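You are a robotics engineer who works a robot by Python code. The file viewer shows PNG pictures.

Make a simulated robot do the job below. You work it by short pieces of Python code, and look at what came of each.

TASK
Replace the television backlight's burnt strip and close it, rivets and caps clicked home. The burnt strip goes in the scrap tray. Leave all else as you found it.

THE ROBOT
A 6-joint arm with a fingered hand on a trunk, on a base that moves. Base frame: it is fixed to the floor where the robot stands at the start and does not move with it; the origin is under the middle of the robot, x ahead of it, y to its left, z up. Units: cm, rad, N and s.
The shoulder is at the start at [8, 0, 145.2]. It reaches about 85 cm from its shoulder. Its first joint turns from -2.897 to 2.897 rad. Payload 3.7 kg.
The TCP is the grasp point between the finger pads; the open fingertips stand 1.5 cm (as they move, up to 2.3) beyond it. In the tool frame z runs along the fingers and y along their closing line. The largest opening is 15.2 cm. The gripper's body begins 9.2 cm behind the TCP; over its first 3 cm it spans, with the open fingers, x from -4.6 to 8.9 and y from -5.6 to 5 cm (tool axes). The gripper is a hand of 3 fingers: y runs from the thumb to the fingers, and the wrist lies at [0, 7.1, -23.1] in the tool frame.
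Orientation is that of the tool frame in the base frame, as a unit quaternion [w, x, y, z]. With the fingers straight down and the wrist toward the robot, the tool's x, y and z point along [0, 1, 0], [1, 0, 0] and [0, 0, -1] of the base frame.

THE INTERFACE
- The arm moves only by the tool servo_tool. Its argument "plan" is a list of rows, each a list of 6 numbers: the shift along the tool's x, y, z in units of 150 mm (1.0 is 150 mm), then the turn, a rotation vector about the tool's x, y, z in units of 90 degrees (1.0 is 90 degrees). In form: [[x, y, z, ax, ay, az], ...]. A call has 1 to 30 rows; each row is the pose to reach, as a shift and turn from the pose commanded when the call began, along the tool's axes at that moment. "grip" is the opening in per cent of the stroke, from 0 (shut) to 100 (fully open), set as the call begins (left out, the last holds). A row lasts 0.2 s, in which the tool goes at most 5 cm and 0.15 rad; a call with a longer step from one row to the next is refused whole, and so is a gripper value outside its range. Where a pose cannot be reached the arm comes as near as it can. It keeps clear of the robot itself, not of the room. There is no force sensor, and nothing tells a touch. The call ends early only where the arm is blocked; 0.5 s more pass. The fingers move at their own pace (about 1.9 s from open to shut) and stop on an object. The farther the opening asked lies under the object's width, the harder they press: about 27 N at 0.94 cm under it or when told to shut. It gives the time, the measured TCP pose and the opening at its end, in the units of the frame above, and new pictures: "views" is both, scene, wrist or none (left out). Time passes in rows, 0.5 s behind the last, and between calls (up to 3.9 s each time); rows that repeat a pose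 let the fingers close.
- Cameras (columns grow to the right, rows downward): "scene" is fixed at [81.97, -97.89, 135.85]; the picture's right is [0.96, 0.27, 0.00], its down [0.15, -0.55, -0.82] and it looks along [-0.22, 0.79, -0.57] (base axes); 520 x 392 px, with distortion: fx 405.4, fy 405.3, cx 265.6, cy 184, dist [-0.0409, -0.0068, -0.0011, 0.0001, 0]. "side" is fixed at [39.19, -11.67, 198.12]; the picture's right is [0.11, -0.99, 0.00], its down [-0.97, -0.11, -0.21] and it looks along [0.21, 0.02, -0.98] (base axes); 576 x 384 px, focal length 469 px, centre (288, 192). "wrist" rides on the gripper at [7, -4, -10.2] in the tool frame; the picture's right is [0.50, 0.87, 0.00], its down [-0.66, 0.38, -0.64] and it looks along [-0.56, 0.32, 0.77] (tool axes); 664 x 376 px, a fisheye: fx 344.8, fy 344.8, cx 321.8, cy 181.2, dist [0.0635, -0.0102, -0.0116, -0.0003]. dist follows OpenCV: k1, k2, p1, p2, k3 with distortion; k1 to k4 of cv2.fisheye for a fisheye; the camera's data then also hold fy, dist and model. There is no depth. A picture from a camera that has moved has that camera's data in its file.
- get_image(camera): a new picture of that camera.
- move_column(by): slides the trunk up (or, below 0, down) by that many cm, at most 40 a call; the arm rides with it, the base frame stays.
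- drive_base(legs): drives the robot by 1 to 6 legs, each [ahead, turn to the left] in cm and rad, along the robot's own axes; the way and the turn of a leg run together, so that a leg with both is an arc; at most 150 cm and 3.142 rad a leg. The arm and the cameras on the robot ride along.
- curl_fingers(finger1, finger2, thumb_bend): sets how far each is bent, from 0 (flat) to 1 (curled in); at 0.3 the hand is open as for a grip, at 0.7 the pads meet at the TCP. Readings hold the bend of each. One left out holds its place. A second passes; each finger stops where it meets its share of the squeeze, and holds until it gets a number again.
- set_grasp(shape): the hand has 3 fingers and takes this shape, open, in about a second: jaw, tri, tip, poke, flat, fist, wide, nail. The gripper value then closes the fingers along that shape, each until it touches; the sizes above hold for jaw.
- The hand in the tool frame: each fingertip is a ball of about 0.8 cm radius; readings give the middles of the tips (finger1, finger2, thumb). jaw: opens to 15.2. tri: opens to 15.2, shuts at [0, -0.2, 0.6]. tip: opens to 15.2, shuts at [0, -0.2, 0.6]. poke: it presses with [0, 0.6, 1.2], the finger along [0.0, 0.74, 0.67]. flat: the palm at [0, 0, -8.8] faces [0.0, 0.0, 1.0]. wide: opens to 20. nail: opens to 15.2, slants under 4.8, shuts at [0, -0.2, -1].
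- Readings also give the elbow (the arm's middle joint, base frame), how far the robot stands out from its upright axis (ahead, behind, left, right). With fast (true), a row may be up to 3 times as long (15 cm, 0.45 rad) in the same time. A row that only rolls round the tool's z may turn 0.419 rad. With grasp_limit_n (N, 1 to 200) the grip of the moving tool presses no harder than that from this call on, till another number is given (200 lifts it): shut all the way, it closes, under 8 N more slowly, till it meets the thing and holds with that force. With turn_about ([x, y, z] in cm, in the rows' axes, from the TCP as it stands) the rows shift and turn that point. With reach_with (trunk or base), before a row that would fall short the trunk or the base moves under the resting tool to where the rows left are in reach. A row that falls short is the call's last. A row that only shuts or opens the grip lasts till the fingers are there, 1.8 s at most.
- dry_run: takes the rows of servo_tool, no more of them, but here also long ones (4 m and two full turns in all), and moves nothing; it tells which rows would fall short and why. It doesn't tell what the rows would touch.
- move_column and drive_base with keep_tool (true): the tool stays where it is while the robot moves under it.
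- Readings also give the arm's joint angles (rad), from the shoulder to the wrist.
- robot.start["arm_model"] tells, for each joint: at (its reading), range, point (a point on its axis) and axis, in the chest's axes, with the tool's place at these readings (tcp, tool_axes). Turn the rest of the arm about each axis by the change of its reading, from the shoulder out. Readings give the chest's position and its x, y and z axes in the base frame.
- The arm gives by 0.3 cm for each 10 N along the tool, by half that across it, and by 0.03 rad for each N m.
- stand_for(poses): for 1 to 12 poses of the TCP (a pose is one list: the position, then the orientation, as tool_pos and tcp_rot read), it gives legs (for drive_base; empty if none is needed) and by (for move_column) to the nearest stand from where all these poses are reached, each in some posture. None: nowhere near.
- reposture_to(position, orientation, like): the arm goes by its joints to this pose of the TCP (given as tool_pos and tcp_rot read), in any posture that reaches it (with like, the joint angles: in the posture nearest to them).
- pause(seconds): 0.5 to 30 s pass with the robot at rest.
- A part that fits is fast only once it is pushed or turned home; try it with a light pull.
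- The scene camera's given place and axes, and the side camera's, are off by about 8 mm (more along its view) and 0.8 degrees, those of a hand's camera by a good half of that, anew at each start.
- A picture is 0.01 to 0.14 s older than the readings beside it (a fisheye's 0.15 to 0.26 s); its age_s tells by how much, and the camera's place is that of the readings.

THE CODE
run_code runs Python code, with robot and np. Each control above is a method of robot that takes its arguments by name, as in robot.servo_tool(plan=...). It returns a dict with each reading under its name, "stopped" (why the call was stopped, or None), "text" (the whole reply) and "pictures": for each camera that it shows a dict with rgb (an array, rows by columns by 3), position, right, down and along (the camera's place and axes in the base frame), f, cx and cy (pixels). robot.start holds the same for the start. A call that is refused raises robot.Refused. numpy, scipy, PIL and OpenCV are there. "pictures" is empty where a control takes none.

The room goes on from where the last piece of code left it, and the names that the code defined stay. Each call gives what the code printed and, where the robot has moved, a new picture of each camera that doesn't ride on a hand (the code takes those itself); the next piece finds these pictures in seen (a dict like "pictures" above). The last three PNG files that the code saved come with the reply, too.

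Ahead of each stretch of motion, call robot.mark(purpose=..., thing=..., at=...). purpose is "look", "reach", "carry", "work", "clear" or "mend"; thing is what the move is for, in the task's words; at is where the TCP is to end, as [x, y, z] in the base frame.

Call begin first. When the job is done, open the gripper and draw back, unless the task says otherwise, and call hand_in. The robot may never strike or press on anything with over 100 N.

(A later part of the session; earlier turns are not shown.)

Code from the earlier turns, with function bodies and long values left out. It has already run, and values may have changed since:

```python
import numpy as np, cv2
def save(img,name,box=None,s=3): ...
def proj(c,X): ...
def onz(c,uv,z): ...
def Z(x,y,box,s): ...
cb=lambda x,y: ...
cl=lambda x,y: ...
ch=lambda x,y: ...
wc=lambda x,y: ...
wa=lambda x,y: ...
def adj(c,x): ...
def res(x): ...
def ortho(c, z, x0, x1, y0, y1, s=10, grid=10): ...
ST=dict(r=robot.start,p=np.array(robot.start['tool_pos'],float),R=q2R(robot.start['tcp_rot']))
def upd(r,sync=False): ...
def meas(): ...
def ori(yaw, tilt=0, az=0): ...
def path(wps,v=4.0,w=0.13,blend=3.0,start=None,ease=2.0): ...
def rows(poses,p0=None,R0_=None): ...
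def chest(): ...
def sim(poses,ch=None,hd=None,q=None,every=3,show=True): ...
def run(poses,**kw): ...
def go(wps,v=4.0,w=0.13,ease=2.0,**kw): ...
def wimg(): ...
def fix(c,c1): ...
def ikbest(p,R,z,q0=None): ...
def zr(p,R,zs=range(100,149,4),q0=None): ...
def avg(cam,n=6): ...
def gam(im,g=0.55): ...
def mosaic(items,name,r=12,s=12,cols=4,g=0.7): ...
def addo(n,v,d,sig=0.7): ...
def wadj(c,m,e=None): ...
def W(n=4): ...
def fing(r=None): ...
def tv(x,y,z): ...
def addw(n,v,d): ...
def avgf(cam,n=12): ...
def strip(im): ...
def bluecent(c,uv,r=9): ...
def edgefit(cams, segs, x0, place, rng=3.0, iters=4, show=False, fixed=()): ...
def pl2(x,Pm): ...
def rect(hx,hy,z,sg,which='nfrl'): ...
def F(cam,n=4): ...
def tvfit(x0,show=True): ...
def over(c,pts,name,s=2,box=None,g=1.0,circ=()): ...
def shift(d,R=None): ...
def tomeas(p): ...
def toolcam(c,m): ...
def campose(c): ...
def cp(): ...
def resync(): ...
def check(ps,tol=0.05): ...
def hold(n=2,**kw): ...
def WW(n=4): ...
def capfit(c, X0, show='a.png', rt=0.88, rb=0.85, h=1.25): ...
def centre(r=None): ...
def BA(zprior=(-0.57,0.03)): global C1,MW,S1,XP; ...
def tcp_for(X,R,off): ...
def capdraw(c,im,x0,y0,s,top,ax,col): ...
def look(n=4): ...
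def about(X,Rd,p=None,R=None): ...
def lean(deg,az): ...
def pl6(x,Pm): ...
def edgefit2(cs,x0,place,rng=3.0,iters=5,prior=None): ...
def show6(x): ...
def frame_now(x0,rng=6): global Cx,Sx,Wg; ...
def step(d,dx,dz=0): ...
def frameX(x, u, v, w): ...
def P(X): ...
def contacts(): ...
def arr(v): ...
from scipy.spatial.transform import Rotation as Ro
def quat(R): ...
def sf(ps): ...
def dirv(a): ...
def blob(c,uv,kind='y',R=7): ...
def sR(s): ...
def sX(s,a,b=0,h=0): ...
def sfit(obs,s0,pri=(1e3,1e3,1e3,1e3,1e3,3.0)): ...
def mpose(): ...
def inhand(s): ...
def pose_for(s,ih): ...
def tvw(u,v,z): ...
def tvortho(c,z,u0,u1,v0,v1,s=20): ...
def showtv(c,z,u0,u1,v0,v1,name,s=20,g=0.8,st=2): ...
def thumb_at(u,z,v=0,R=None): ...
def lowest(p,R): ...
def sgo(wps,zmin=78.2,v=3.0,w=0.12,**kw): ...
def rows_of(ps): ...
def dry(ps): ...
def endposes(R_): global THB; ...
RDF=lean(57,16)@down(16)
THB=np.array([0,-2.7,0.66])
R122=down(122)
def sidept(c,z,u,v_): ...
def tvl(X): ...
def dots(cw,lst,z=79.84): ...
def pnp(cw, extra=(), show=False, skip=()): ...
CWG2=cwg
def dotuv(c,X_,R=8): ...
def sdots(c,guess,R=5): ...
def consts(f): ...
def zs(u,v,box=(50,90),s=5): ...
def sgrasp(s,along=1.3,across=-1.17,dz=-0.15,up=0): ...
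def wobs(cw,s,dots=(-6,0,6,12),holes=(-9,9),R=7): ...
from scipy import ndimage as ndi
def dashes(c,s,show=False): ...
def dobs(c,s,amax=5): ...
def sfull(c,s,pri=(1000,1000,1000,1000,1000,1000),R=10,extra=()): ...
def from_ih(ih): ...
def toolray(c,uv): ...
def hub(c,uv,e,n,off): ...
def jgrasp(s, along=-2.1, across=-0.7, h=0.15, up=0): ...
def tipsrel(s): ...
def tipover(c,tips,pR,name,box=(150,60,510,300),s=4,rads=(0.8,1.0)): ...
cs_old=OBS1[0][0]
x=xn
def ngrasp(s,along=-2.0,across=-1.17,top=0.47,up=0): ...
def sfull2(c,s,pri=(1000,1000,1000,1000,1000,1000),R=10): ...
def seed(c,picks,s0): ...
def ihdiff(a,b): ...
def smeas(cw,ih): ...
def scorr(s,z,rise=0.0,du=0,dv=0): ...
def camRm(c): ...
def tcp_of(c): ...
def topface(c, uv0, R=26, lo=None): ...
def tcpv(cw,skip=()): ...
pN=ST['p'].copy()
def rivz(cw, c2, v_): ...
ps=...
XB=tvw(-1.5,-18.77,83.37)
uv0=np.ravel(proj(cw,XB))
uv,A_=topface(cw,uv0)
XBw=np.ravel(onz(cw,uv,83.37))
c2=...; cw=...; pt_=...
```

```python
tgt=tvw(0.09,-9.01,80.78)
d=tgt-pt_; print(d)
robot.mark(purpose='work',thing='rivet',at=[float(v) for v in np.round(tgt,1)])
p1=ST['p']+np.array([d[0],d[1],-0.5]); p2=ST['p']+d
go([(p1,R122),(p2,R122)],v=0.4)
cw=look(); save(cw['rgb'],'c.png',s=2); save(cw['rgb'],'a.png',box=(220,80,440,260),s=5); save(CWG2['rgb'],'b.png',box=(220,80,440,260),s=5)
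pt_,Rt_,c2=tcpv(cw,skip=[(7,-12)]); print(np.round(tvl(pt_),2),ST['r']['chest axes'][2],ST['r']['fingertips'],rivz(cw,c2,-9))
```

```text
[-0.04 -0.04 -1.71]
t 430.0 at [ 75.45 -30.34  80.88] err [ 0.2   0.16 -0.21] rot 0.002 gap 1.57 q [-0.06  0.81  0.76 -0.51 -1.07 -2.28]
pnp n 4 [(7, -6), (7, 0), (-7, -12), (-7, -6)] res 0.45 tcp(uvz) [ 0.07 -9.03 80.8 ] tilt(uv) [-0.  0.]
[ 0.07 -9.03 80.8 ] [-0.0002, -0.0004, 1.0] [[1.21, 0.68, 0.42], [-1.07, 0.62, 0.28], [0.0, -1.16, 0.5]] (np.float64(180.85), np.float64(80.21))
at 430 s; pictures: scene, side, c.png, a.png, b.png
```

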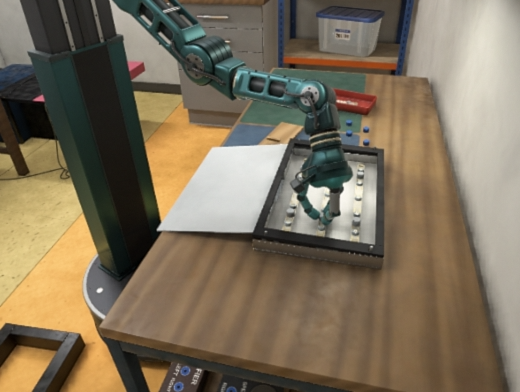

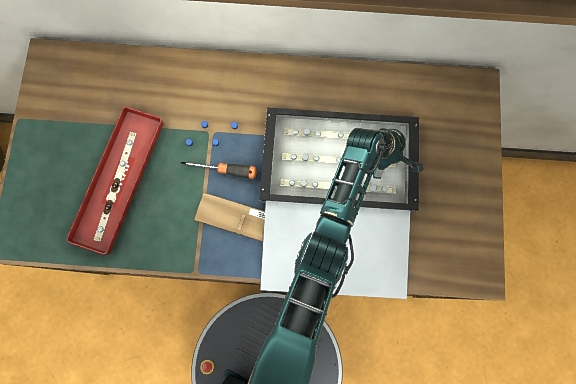

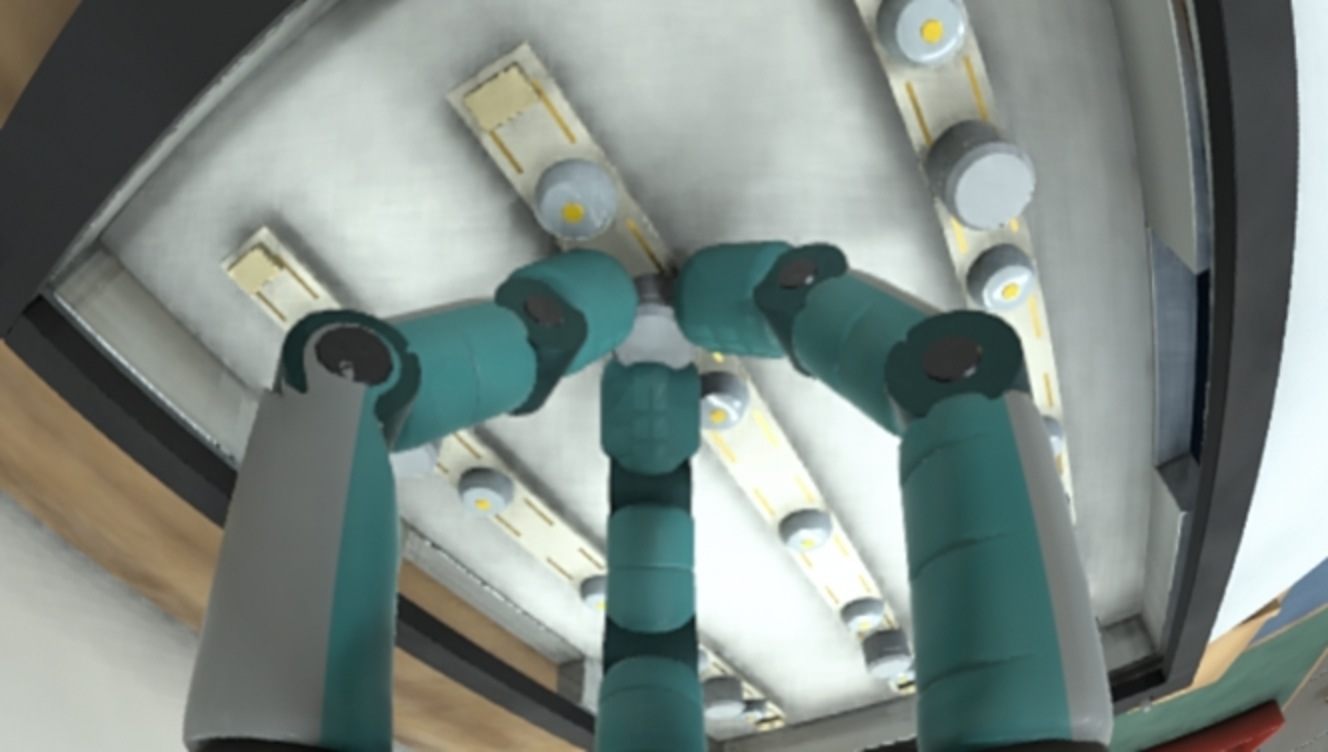

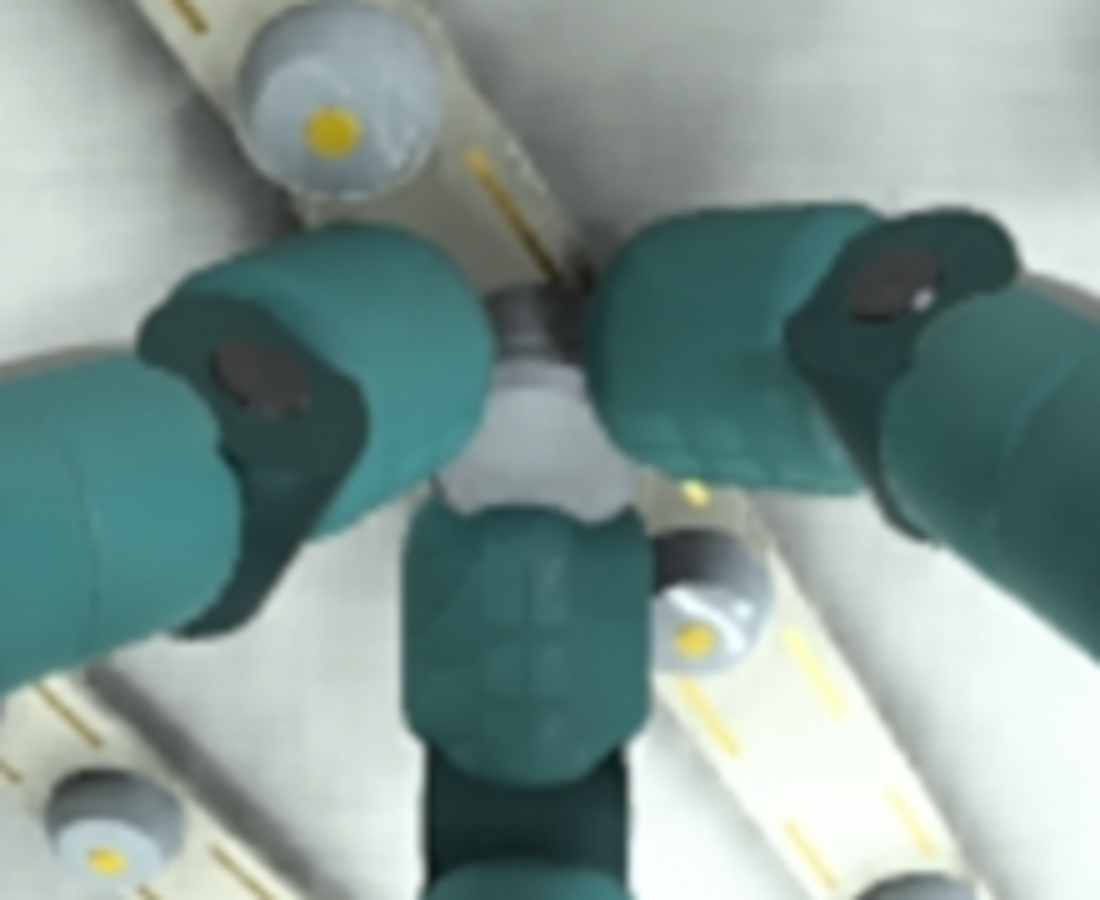

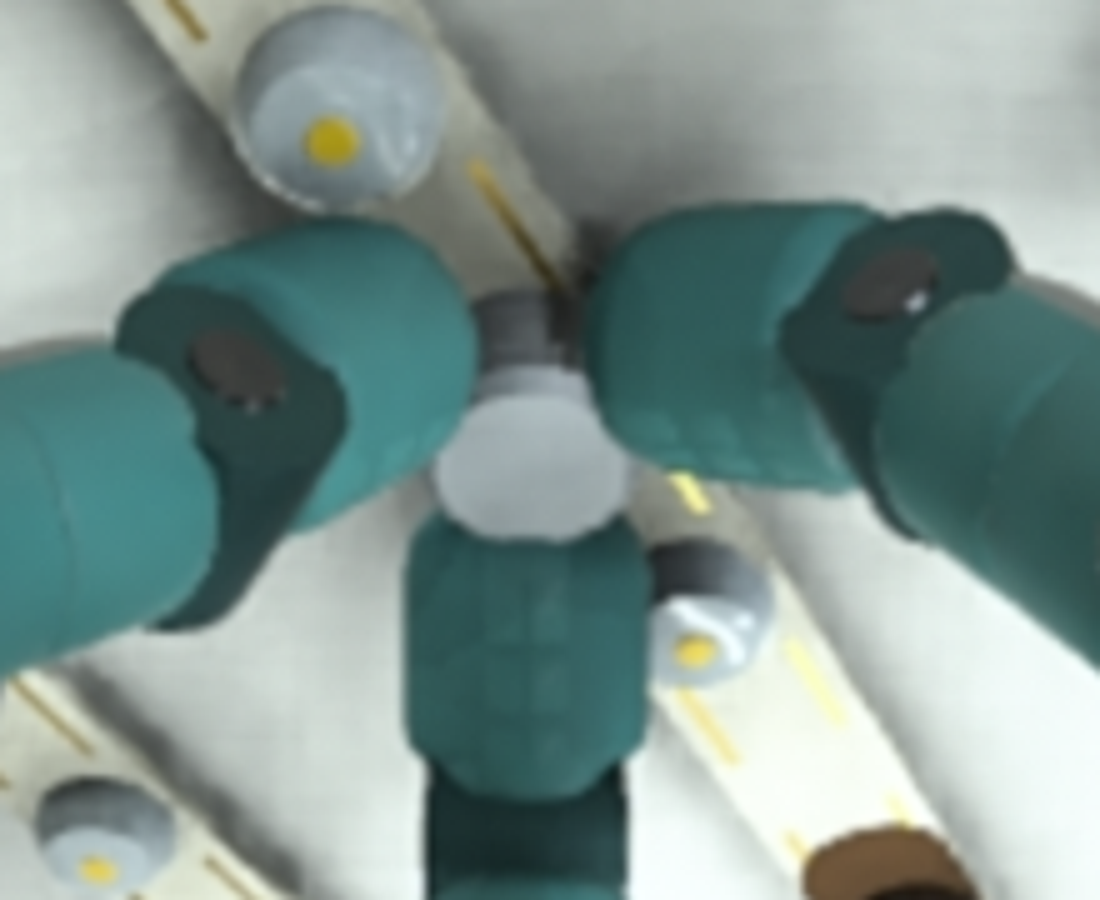

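```python
pN=ST['p'].copy()
go([(pN+np.array([0,0,-0.85]),R122)],v=0.3)
cw=WW(); 
cw=look(); save(cw['rgb'],'a.png',box=(220,80,440,260),s=5)
pt_,Rt_,c2=tcpv(cw,skip=[(7,-12)]); print(np.round(tvl(pt_),2),ST['r']['chest axes'][2],ST['r']['fingertips'],rivz(cw,c2,-9))
go([(pN+np.array([0,0,-0.25]),R122)],v=0.35,grip=6.5,grasp_limit_n=2)
go([(pN+np.array([0,0,0.45]),R122)],v=0.2)
cw=look(); save(cw['rgb'],'b.png',box=(220,80,440,260),s=5)
pt_,Rt_,c2=tcpv(cw,skip=[(7,-12)]); print(np.round(tvl(pt_),2),ST['r']['chest axes'][2],ST['r']['fingertips'],rivz(cw,c2,-9))
```

```text
t 432.0 at [ 75.46 -30.38  80.65] err [0.21 0.12 0.41] rot 0.008 gap 1.71 q [-0.06  0.82  0.73 -0.52 -1.05 -2.26]
pnp n 4 [(7, -6), (7, 0), (-7, -12), (-7, -6)] res 0.54 tcp(uvz) [ 0.08 -9.07 80.57] tilt(uv) [ 0.01 -0.  ]
[ 0.08 -9.07 80.57] [-0.0019, 0.0003, 1.0] [[1.21, 0.68, 0.42], [-1.07, 0.62, 0.28], [-0.01, -1.23, 0.4]] (np.float64(183.72), np.float64(80.13))
t 433.8 at [ 75.46 -30.35  80.73] err [ 0.21  0.15 -0.11] rot 0.003 gap 1.6 q [-0.06  0.82  0.74 -0.51 -1.06 -2.27]
t 435.3 at [ 75.41 -30.49  81.19] err [ 0.16  0.01 -0.35] rot 0.003 gap 1.68 q [-0.06  0.81  0.78 -0.5  -1.08 -2.29]
pnp n 4 [(7, -6), (7, 0), (-7, -12), (-7, -6)] res 0.21 tcp(uvz) [ 0.02 -9.06 81.06] tilt(uv) [0. 0.]
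[ 0.02 -9.06 81.06] [0.0001, -0.0001, 1.0] [[1.41, 0.83, 0.44], [-1.22, 0.7, 0.48], [-0.04, -1.42, 0.59]] (np.float64(179.02), np.float64(80.3))
at 436 s; pictures: scene, side, a.png, b.png
```

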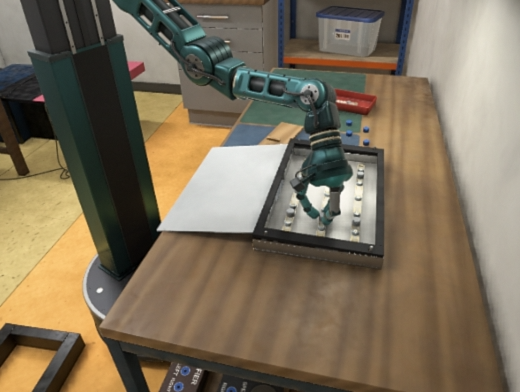

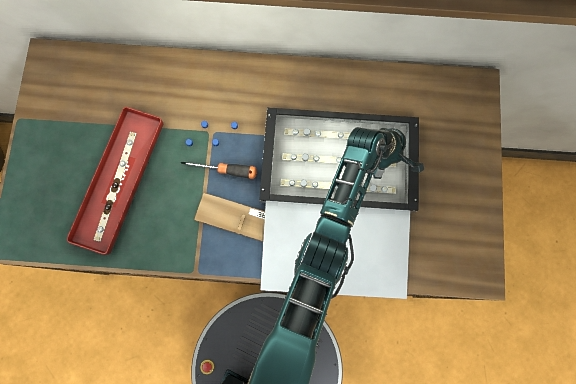

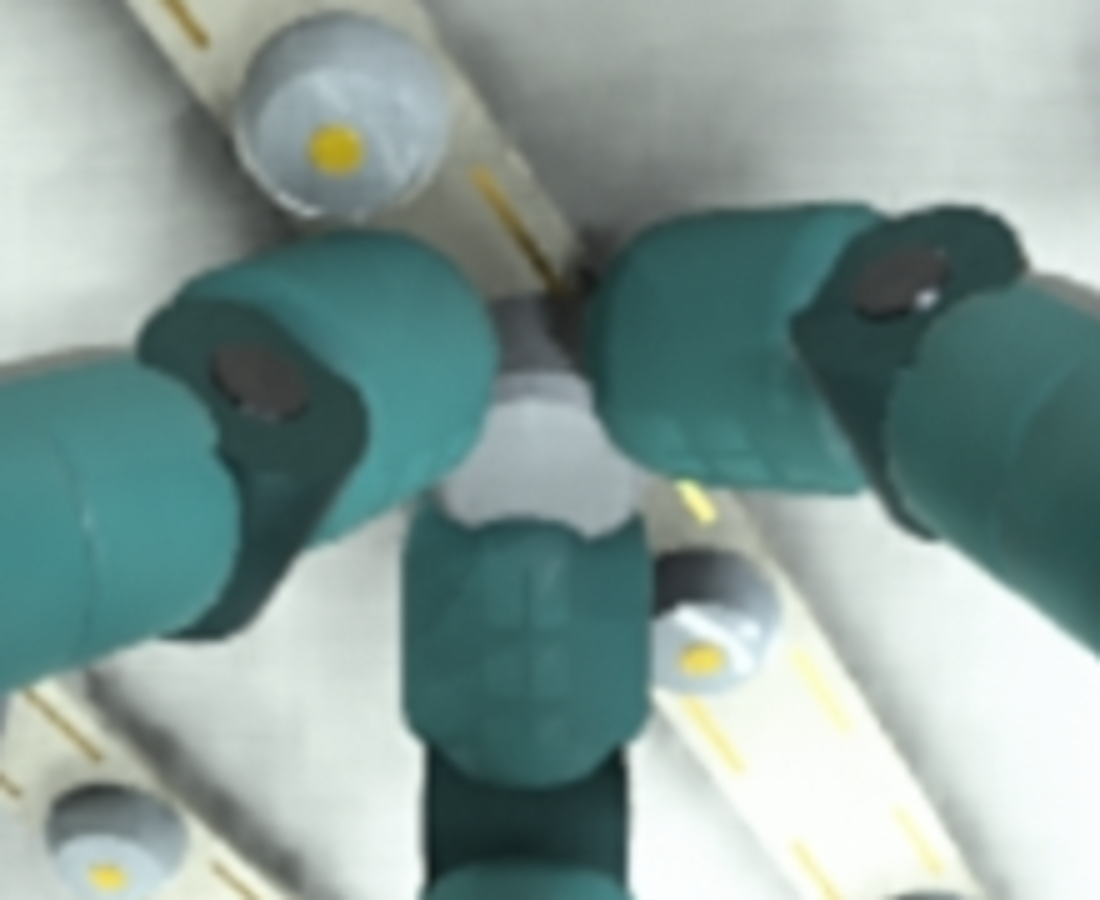

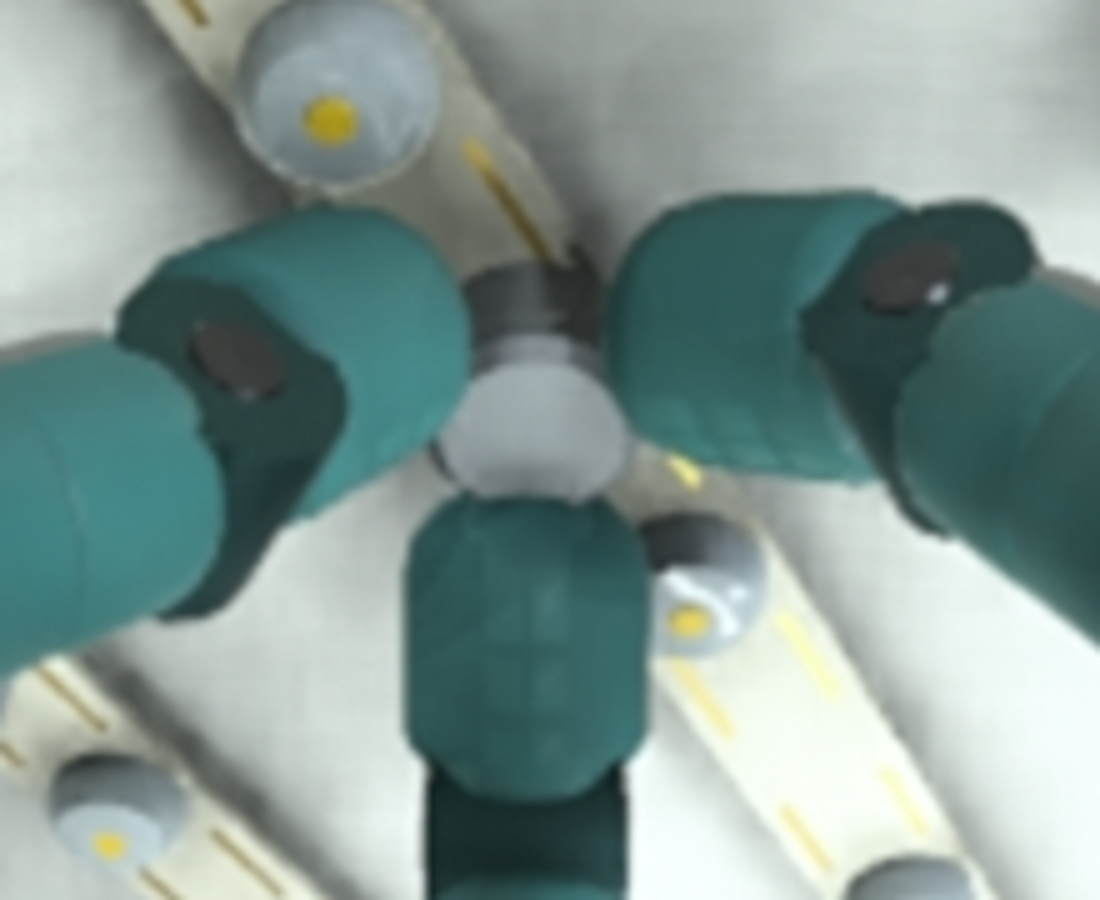

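```python
robot.mark(purpose='clear',thing='rivet',at=[float(v) for v in np.round(tvw(0,-9,86.8),1)])
go([(ST['p']+np.array([0,0,0.3]),R122)],v=0.15,grip=24,grasp_limit_n=200)
Rkeep=ST['R'].copy(); pk=ST['p'].copy()
r=robot.move_column(by=5.6); upd(r,True); ST['R']=Rkeep
print(r['tool_pos'],r['chest position'],pk)
cw=look(); save(cw['rgb'],'c.png',s=2); CRIV=cw
pt_,Rt_,c2=tcpv(cw)
th=np.linspace(0,2*np.pi,14)
pts=[]
for u_,v_ in ((0,-9),(0,9),(7,9),(7,-9),(-7,-9)):
    pts+=[tvw(u_+0.9*np.cos(t),v_+0.9*np.sin(t),80.3) for t in th]
over(c2,pts,'a.png',s=4,box=(150,0,500,330))
```

```text
t 437.7 at [ 75.43 -30.37  81.55] err [ 0.18  0.13 -0.29] rot 0.003 gap 3.64 q [-0.06  0.81  0.79 -0.5  -1.1  -2.3 ]
[75.43, -30.46, 87.07] [12.9, -6.94, 133.85] [ 75.25 -30.5   81.84]
pnp n 3 [(7, -12), (7, -6), (-7, -6)] res 0.12 tcp(uvz) [ 0.09 -8.98 87.06] tilt(uv) [-0.  0.]
at 440 s; pictures: scene, side, c.png, a.png
```

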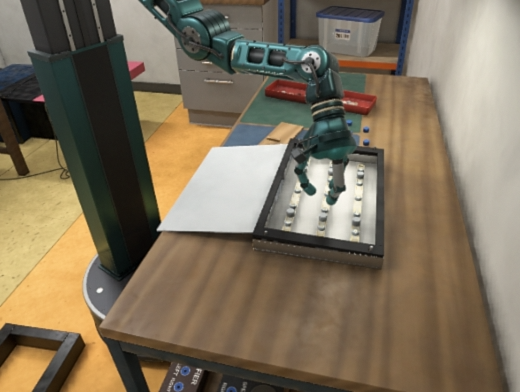

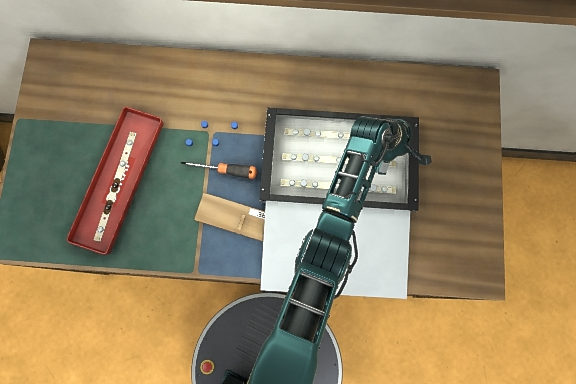

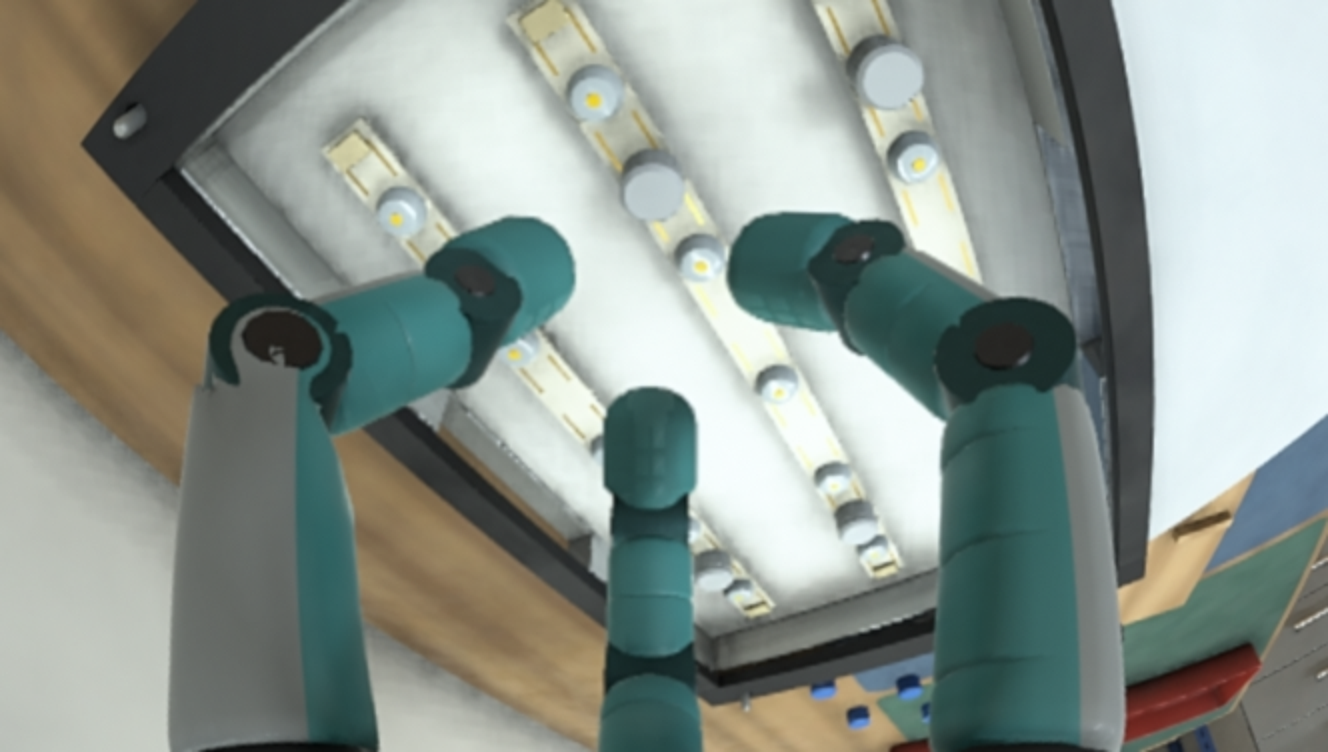

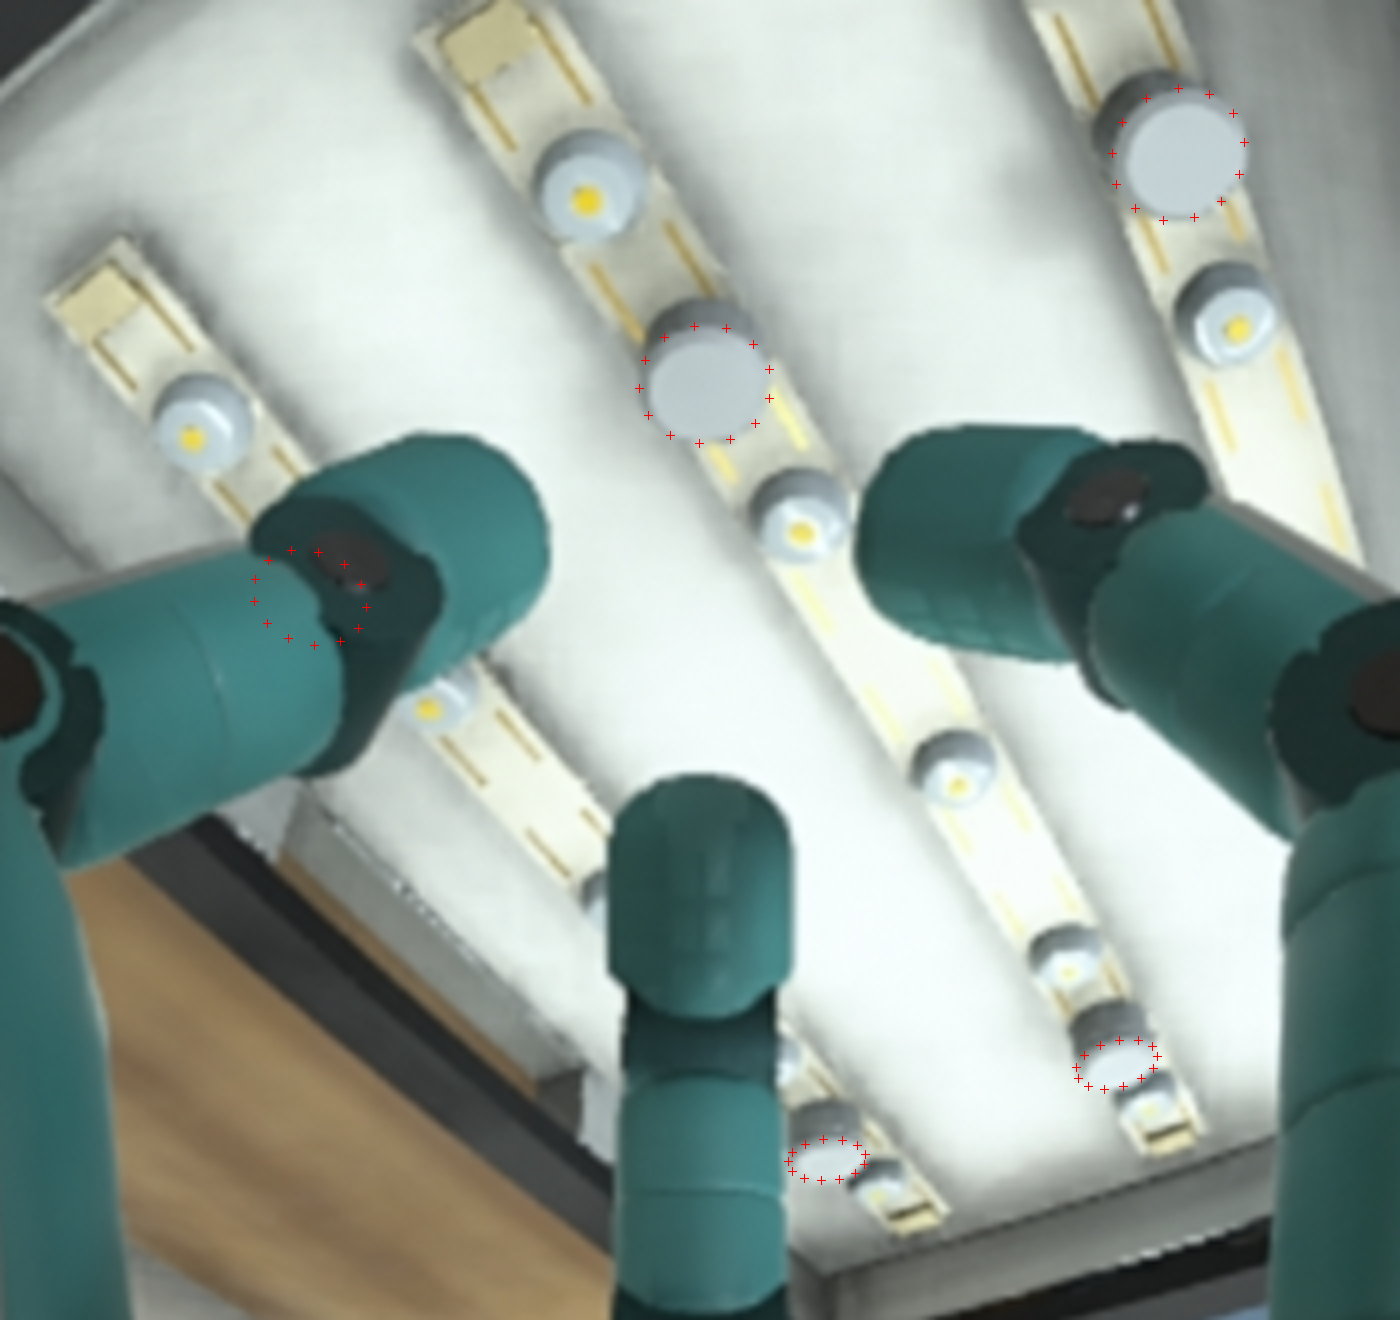

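```python
def edge_scan(c,Xs,nrm,rng=0.9,minc=25):
    g=c['rgb'].astype(float)[...,2]; out=[]
    ts=np.linspace(-rng,rng,37)
    for X in Xs:
        P_=X+np.outer(ts,nrm); uv=np.array(proj(c,P_)).reshape(-1,2)
        val=ndi.map_coordinates(g,[uv[:,1],uv[:,0]],order=1)
        a,b=val[:6].mean(),val[-6:].mean()
        if a<150 or a-b<minc or val[:6].std()>8 or val[-6:].std()>10: out.append(np.nan); continue
        f=np.clip((val-b)/(a-b),-0.3,1.3); out.append(-rng+np.trapezoid(f,ts))
    return np.array(out)
def diff_meas(un,zn,c=None,voff=0.0,show=True):
    # un: guessed near edge, zn: underside height there; the sheet lies on the lip
    c=c or F('side',6); eu=tvw(1,0,0)-tvw(0,0,0); ev=tvw(0,1,0)-tvw(0,0,0)
    zt=lambda u: 0.25+81.27+(zn-81.27)*(u+12.3)/(un+12.3)
    us=np.linspace(un+0.8,-13.3,12); res={}
    for sg in (1,-1):
        e=edge_scan(c,[tvw(u,sg*18.3+voff,zt(u)) for u in us],sg*ev); v=sg*(18.3+e)+voff; ok=np.isfinite(v)
        if ok.sum()>=3:
            k=np.polyfit(us[ok]+12.5,v[ok],1); res[sg]=k; print('side',sg,'v at lip %.2f at near edge %.2f yaw %.2f n %d'%(k[1],k[1]+k[0]*(un+12.5),np.degrees(k[0]),ok.sum()))
    vs=np.linspace(-17,17,24); e=edge_scan(c,[tvw(un,v+voff,zt(un)) for v in vs],-eu); u=un-e; ok=np.isfinite(u)
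    if ok.sum()>=4:
        k=np.polyfit(vs[ok],u[ok],1); res['n']=k; print('near edge u %.2f yaw %.2f n %d'%(k[1],-np.degrees(k[0]),ok.sum()),np.round(vs[ok][[0,-1]]))
    return res
print('before nudge'); diff_meas(-34.3,77.75,cs_old)
print('now'); _=diff_meas(-34.4,77.75,voff=-0.2)
print('frame outer sides (side cam)'); x=frame_now(x)
print(thumb_at(-34.05,76.6,-0.3)[0],np.round(RDF,2))
```

```text
before nudge
side 1 v at lip 18.49 at near edge 18.37 yaw 0.32 n 12
side -1 v at lip -18.14 at near edge -18.29 yaw 0.41 n 12
near edge u -34.39 yaw 0.35 n 22 [-17.  17.]
now
side 1 v at lip 18.41 at near edge 18.02 yaw 1.01 n 12
side -1 v at lip -18.29 at near edge -18.60 yaw 0.80 n 12
near edge u -34.59 yaw 0.75 n 12 [-17.  17.]
frame outer sides (side cam)
n [255, 282] med 0.15
xy [ 74.93 -21.45] z 82.09 yaw 1.95 roll -0.29 pitch 0.87
holes [[84.27, -1.93, 81.84], [85.58, -40.3, 82.04], [64.29, -2.61, 82.15], [65.6, -40.98, 82.34]]
[ 41.88 -22.61  79.22] [[-0.28  0.52  0.81]
 [ 0.96  0.15  0.23]
 [ 0.    0.84 -0.54]]
at 440 s; pictures: scene, side, a.png, b.png
```

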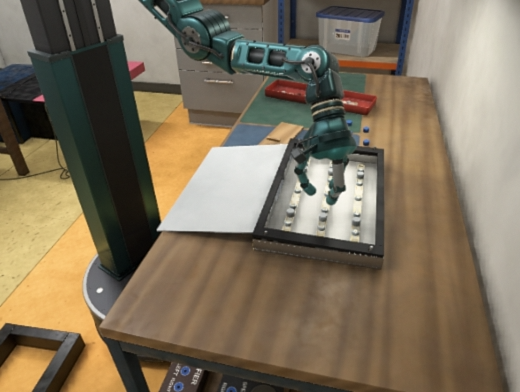

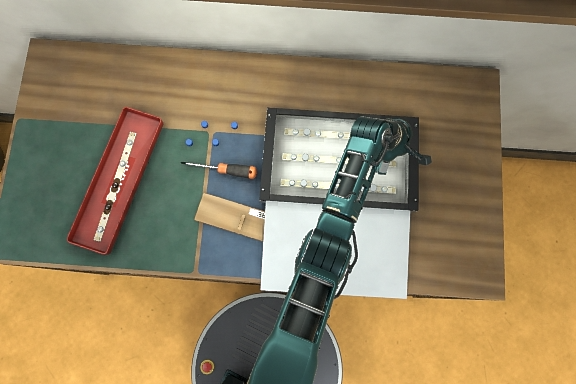

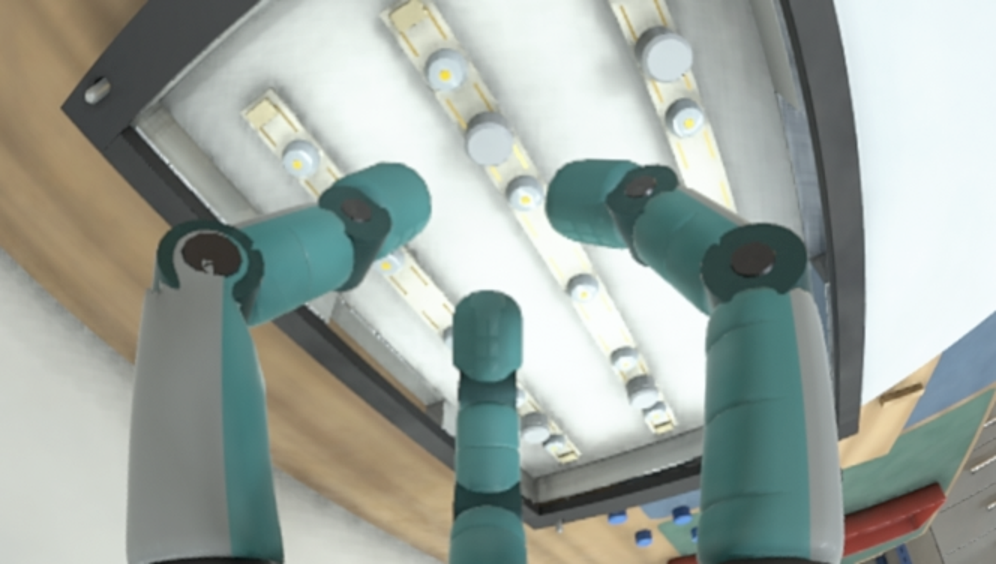

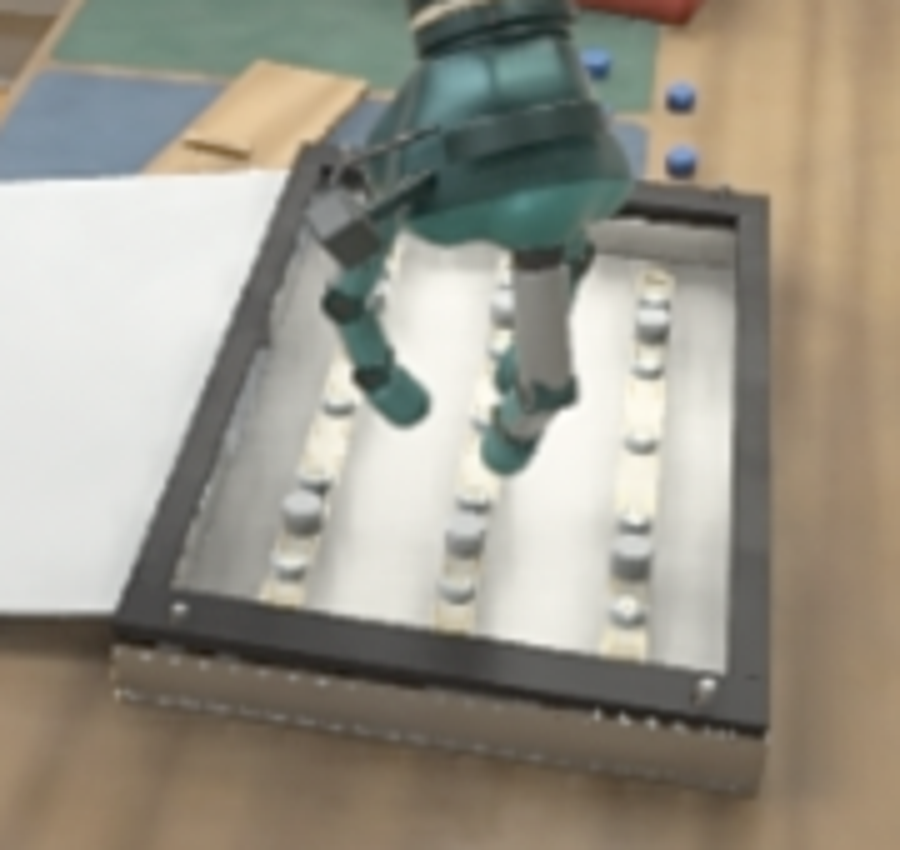

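```python
def slerpR(Ra,Rb,t): return Ro.from_rotvec(t*Ro.from_matrix(Rb@Ra.T).as_rotvec()).as_matrix()@Ra
w1=(np.array([58,-27,92.5]),slerpR(R122,RDF,0.5))
w2=thumb_at(-36.6,82.5,-0.3); w3=thumb_at(-36.4,77.2,-0.3); w4=thumb_at(-34.9,76.55,-0.3)
ps=path([w1,w2,w3,w4],v=3.2,w=0.13); print(len(ps))
for p_,R_ in ps[::2]: print(np.round(tvl(p_),1),np.round(lowest(p_,R_),1),np.round(tvl(p_+R_@THB),1))
dry(ps[:30])
sim(ps)
```

```text
20
[-0.4 -9.  87.2] 90.3 [  0.8 -11.3  86.6]
[-4.2 -8.1 88.4] 90.9 [ -3.3 -10.5  87.5]
[-8.7 -7.  89.8] 91.5 [-8.2 -9.5 88.6]
[-13.   -6.   91.2] 91.9 [-13.   -8.3  89.7]
[-17.5  -4.9  92.1] 91.7 [-17.9  -7.   90.2]
[-22.1  -3.7  90.5] 89.2 [-22.8  -5.4  88.4]
[-26.8  -2.4  88.7] 86.3 [-27.7  -3.7  86.3]
[-31.5  -1.2  86.8] 83.5 [-32.4  -1.9  84.3]
[-35.3  -0.2  84.1] 80.2 [-36.2  -0.4  81.5]
[-34.6  -0.1  79.6] 75.7 [-35.5  -0.3  77. ]
0 [ 74.9 -30.4  87.2] q [-0.05  0.78  0.86 -0.49 -1.14 -2.29] e0.00 dq0.06 el [ 46. -17. 112.] wr [ 71. -25. 110.]
3 [ 68.8 -29.2  89.1] q [ 0.03  0.58  1.34 -0.37 -1.49 -2.18] e0.00 dq0.15 el [ 41. -17. 107.] wr [ 65. -27. 113.]
6 [ 62.2 -27.8  91.2] q [ 0.15  0.4   1.72 -0.25 -1.78 -1.98] e0.00 dq0.12 el [ 35. -17. 104.] wr [ 56. -29. 115.]
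9 [ 55.4 -26.4  91.5] q [ 0.3   0.2   2.01 -0.09 -1.95 -1.74] e0.00 dq0.08 el [ 29. -16. 101.] wr [ 47. -30. 114.]
12 [ 48.3 -24.8  88.7] q [ 0.53 -0.06  2.16  0.1  -1.91 -1.54] e0.00 dq0.09 el [ 21. -11. 100.] wr [ 37. -29. 110.]
15 [ 41.2 -23.1  85.8] q [ 0.88 -0.3   2.18  0.27 -1.83 -1.51] e0.00 dq0.14 el [ 18.  -3. 100.] wr [ 27. -28. 105.]
18 [ 40.5 -22.7  79.6] q [ 0.94 -0.34  1.96  0.3  -1.61 -1.55] e0.00 dq0.08 el [ 18.  -2. 101.] wr [ 26. -27.  98.]
19 [ 41.  -22.6  79.2] q [ 0.91 -0.34  1.94  0.3  -1.58 -1.53] e0.00 dq0.03 el [ 18.  -2. 100.] wr [ 26. -27.  98.]
at 440 s; pictures: scene, side
```

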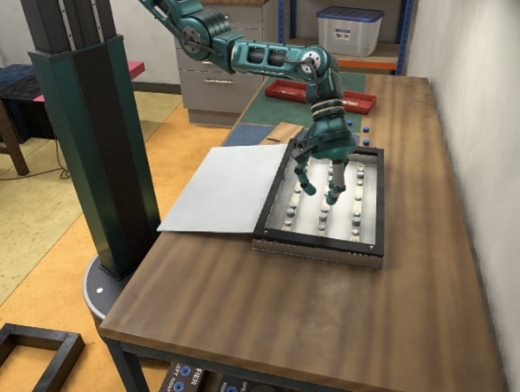

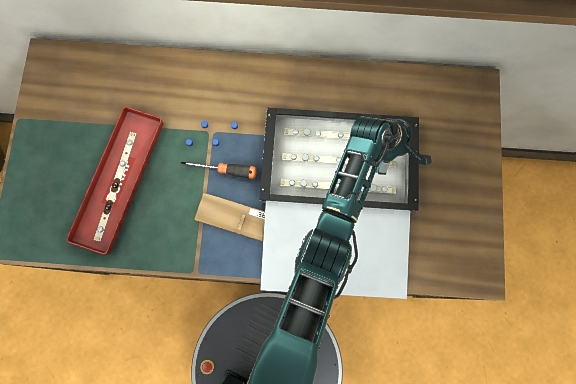

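```python
w3=thumb_at(-36.3,76.6,-0.3)
ps=path([w1,w2,w3],v=3.2,w=0.13)
t=dry(ps+[thumb_at(-34.2,76.6,-0.3)]); print(t)
if 'every row is in reach' in t:
    robot.mark(purpose='reach',thing='diffuser',at=[float(v) for v in np.round(thumb_at(-34.2,76.6,-0.3)[0],1)])
    go([w1,w2,w3],v=3.2,w=0.13)
    cw=look(); save(cw['rgb'],'c.png',s=2)
    print(ST['r']['chest position'],ST['r']['fingertips'])
    def tipsTV():
        pm,Rm=mpose(); return [np.round(tvl(pm+Rm@np.array(t)),2) for t in ST['r']['fingertips']]
    print(tipsTV())
    cc=F('scene'); save(cc['rgb'],'b.png',box=(110,110,330,260),s=6)
```

```text
every row is in reach
fingertips at the last pose, as now bent (base frame): [[42.3, -20.1, 80.1], [43.5, -24.4, 80.0], [40.9, -22.9, 76.8]]
t 444.5 at [ 39.73 -22.71  79.35] err [ 0.1  -0.03  0.13] rot 0.009 gap 3.64 q [ 0.99 -0.35  1.94  0.3  -1.61 -1.6 ]
[12.9, -6.94, 133.84] [[2.25, 1.29, 0.57], [-2.2, 1.34, 0.65], [-0.04, -2.58, 0.63]]
[array([-34.83,   2.25,  80.06]), array([-33.66,  -2.04,  80.04]), array([-36.26,  -0.45,  76.76])]
at 445 s; pictures: scene, side, c.png, b.png
```

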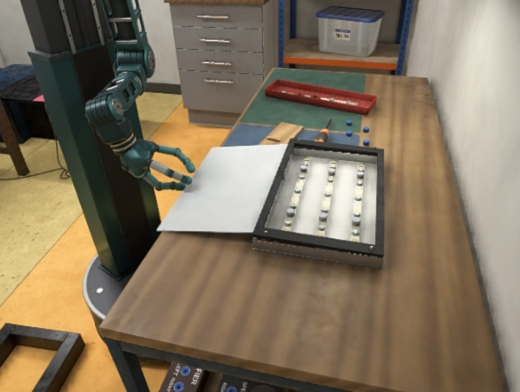

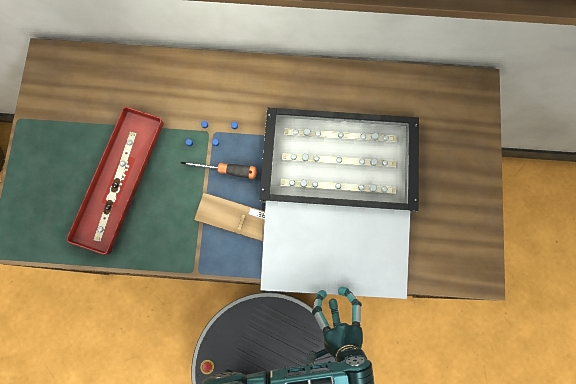

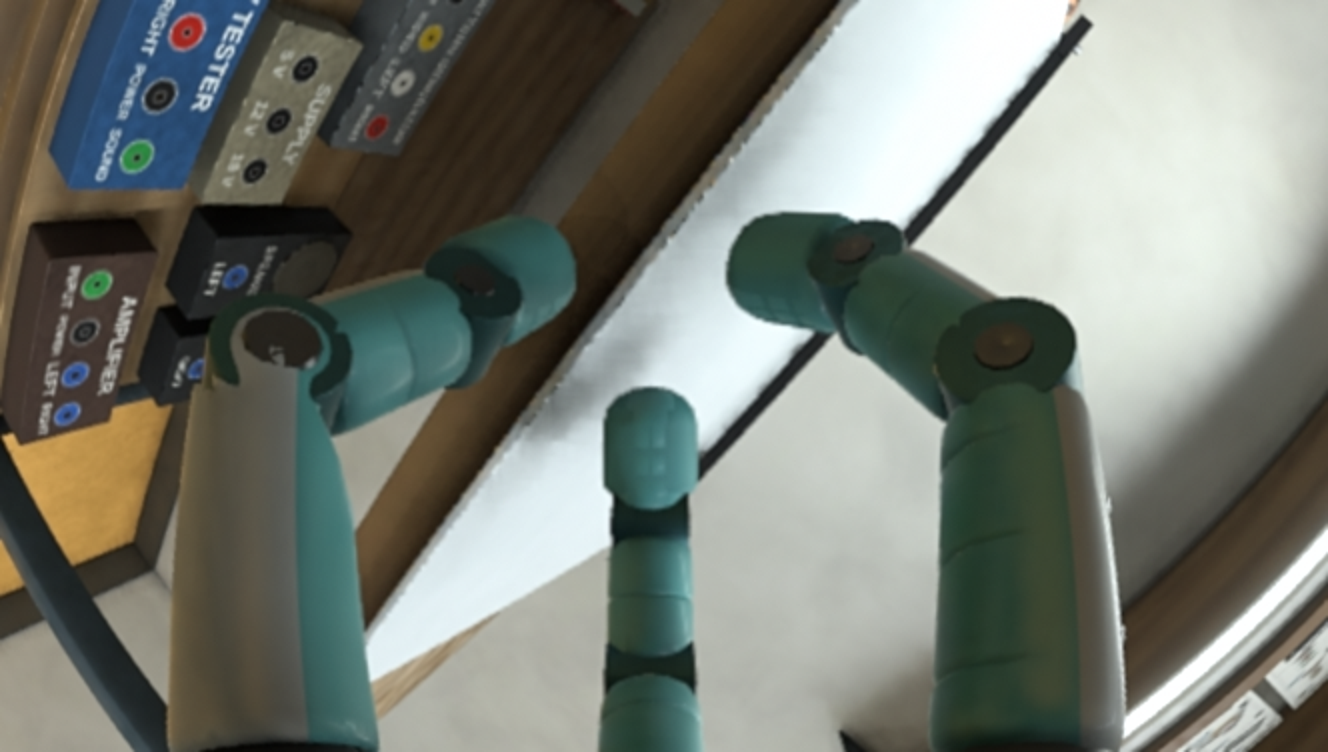

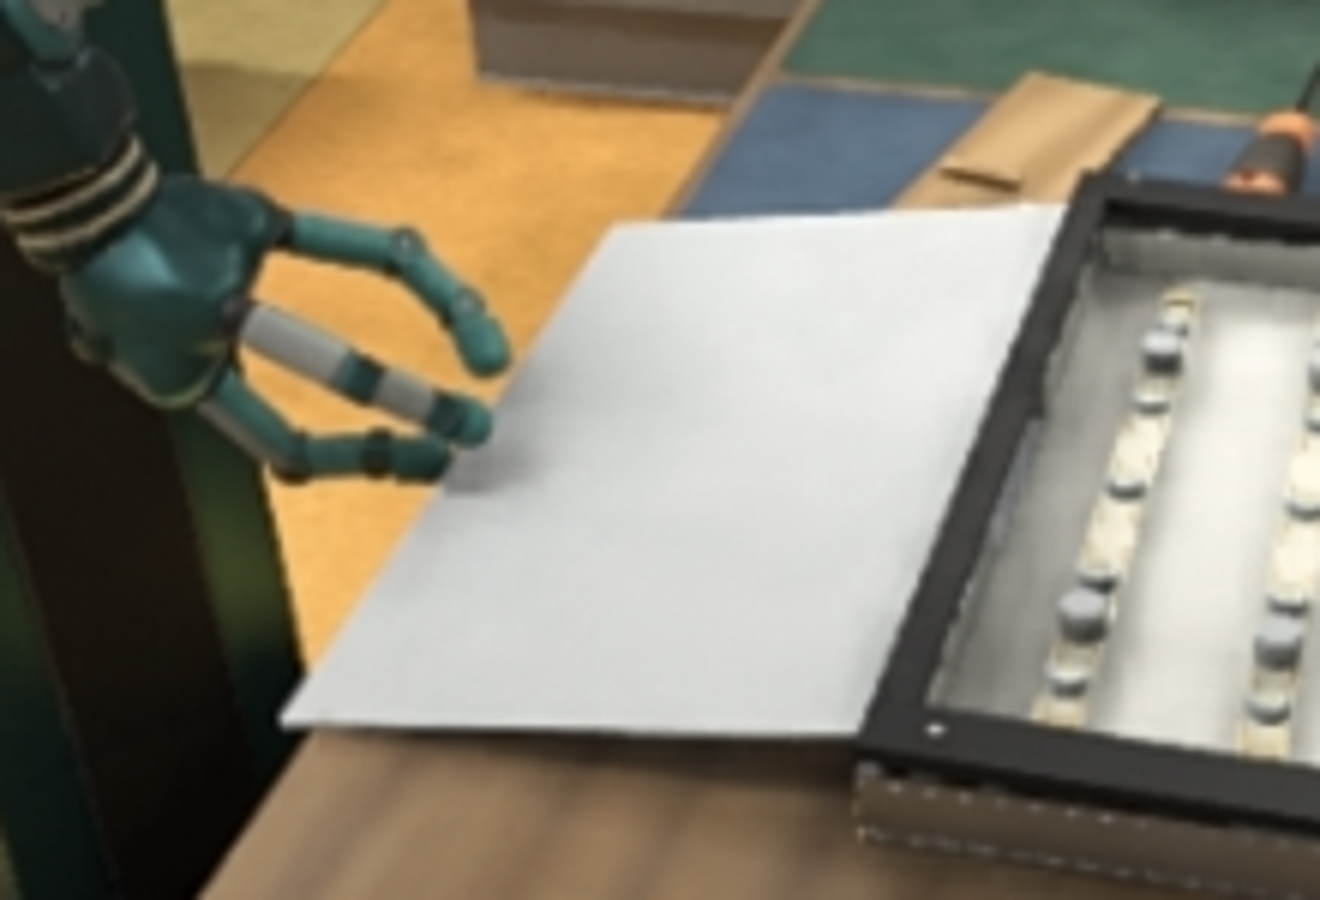

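```python
go([thumb_at(-34.25,76.45,-0.15)],v=0.8)
print(tipsTV(),ST['r']['chest axes'][2])
robot.mark(purpose='work',thing='diffuser',at=[float(v) for v in np.round(thumb_at(-32.6,80.2,0)[0],1)])
go([thumb_at(-34.2,79.3,-0.15)],v=0.6)
cw=look(); save(cw['rgb'],'c.png',s=2)
print(tipsTV(),ST['r']['chest axes'][2])
cc=F('scene'); save(cc['rgb'],'b.png',box=(110,110,330,260),s=6)
_=diff_meas(-34.7,80.2,voff=-0.1)
```

```text
t 446.2 at [ 41.67 -22.46  79.21] err [-0.01  0.    0.14] rot 0.007 gap 3.64 q [ 0.88 -0.34  1.93  0.3  -1.58 -1.5 ]
[array([-32.77,   2.54,  80.  ]), array([-31.6 ,  -1.75,  79.98]), array([-34.2 ,  -0.16,  76.7 ])] [0.0, 0.0, 1.0]
t 447.8 at [ 41.7  -22.44  81.8 ] err [-0.03  0.02 -0.12] rot 0.009 gap 3.5 q [ 0.87 -0.34  2.04  0.3  -1.67 -1.46]
[array([-32.73,   2.55,  82.59]), array([-31.56,  -1.87,  82.55]), array([-34.15,  -0.15,  79.32])] [-0.0001, 0.0, 1.0]
side 1 v at lip 18.31 at near edge 18.13 yaw 0.46 n 12
side -1 v at lip -18.30 at near edge -18.49 yaw 0.49 n 12
near edge u -34.58 yaw 0.31 n 13 [-17.  16.]
at 448 s; pictures: scene, side, c.png, b.png
```

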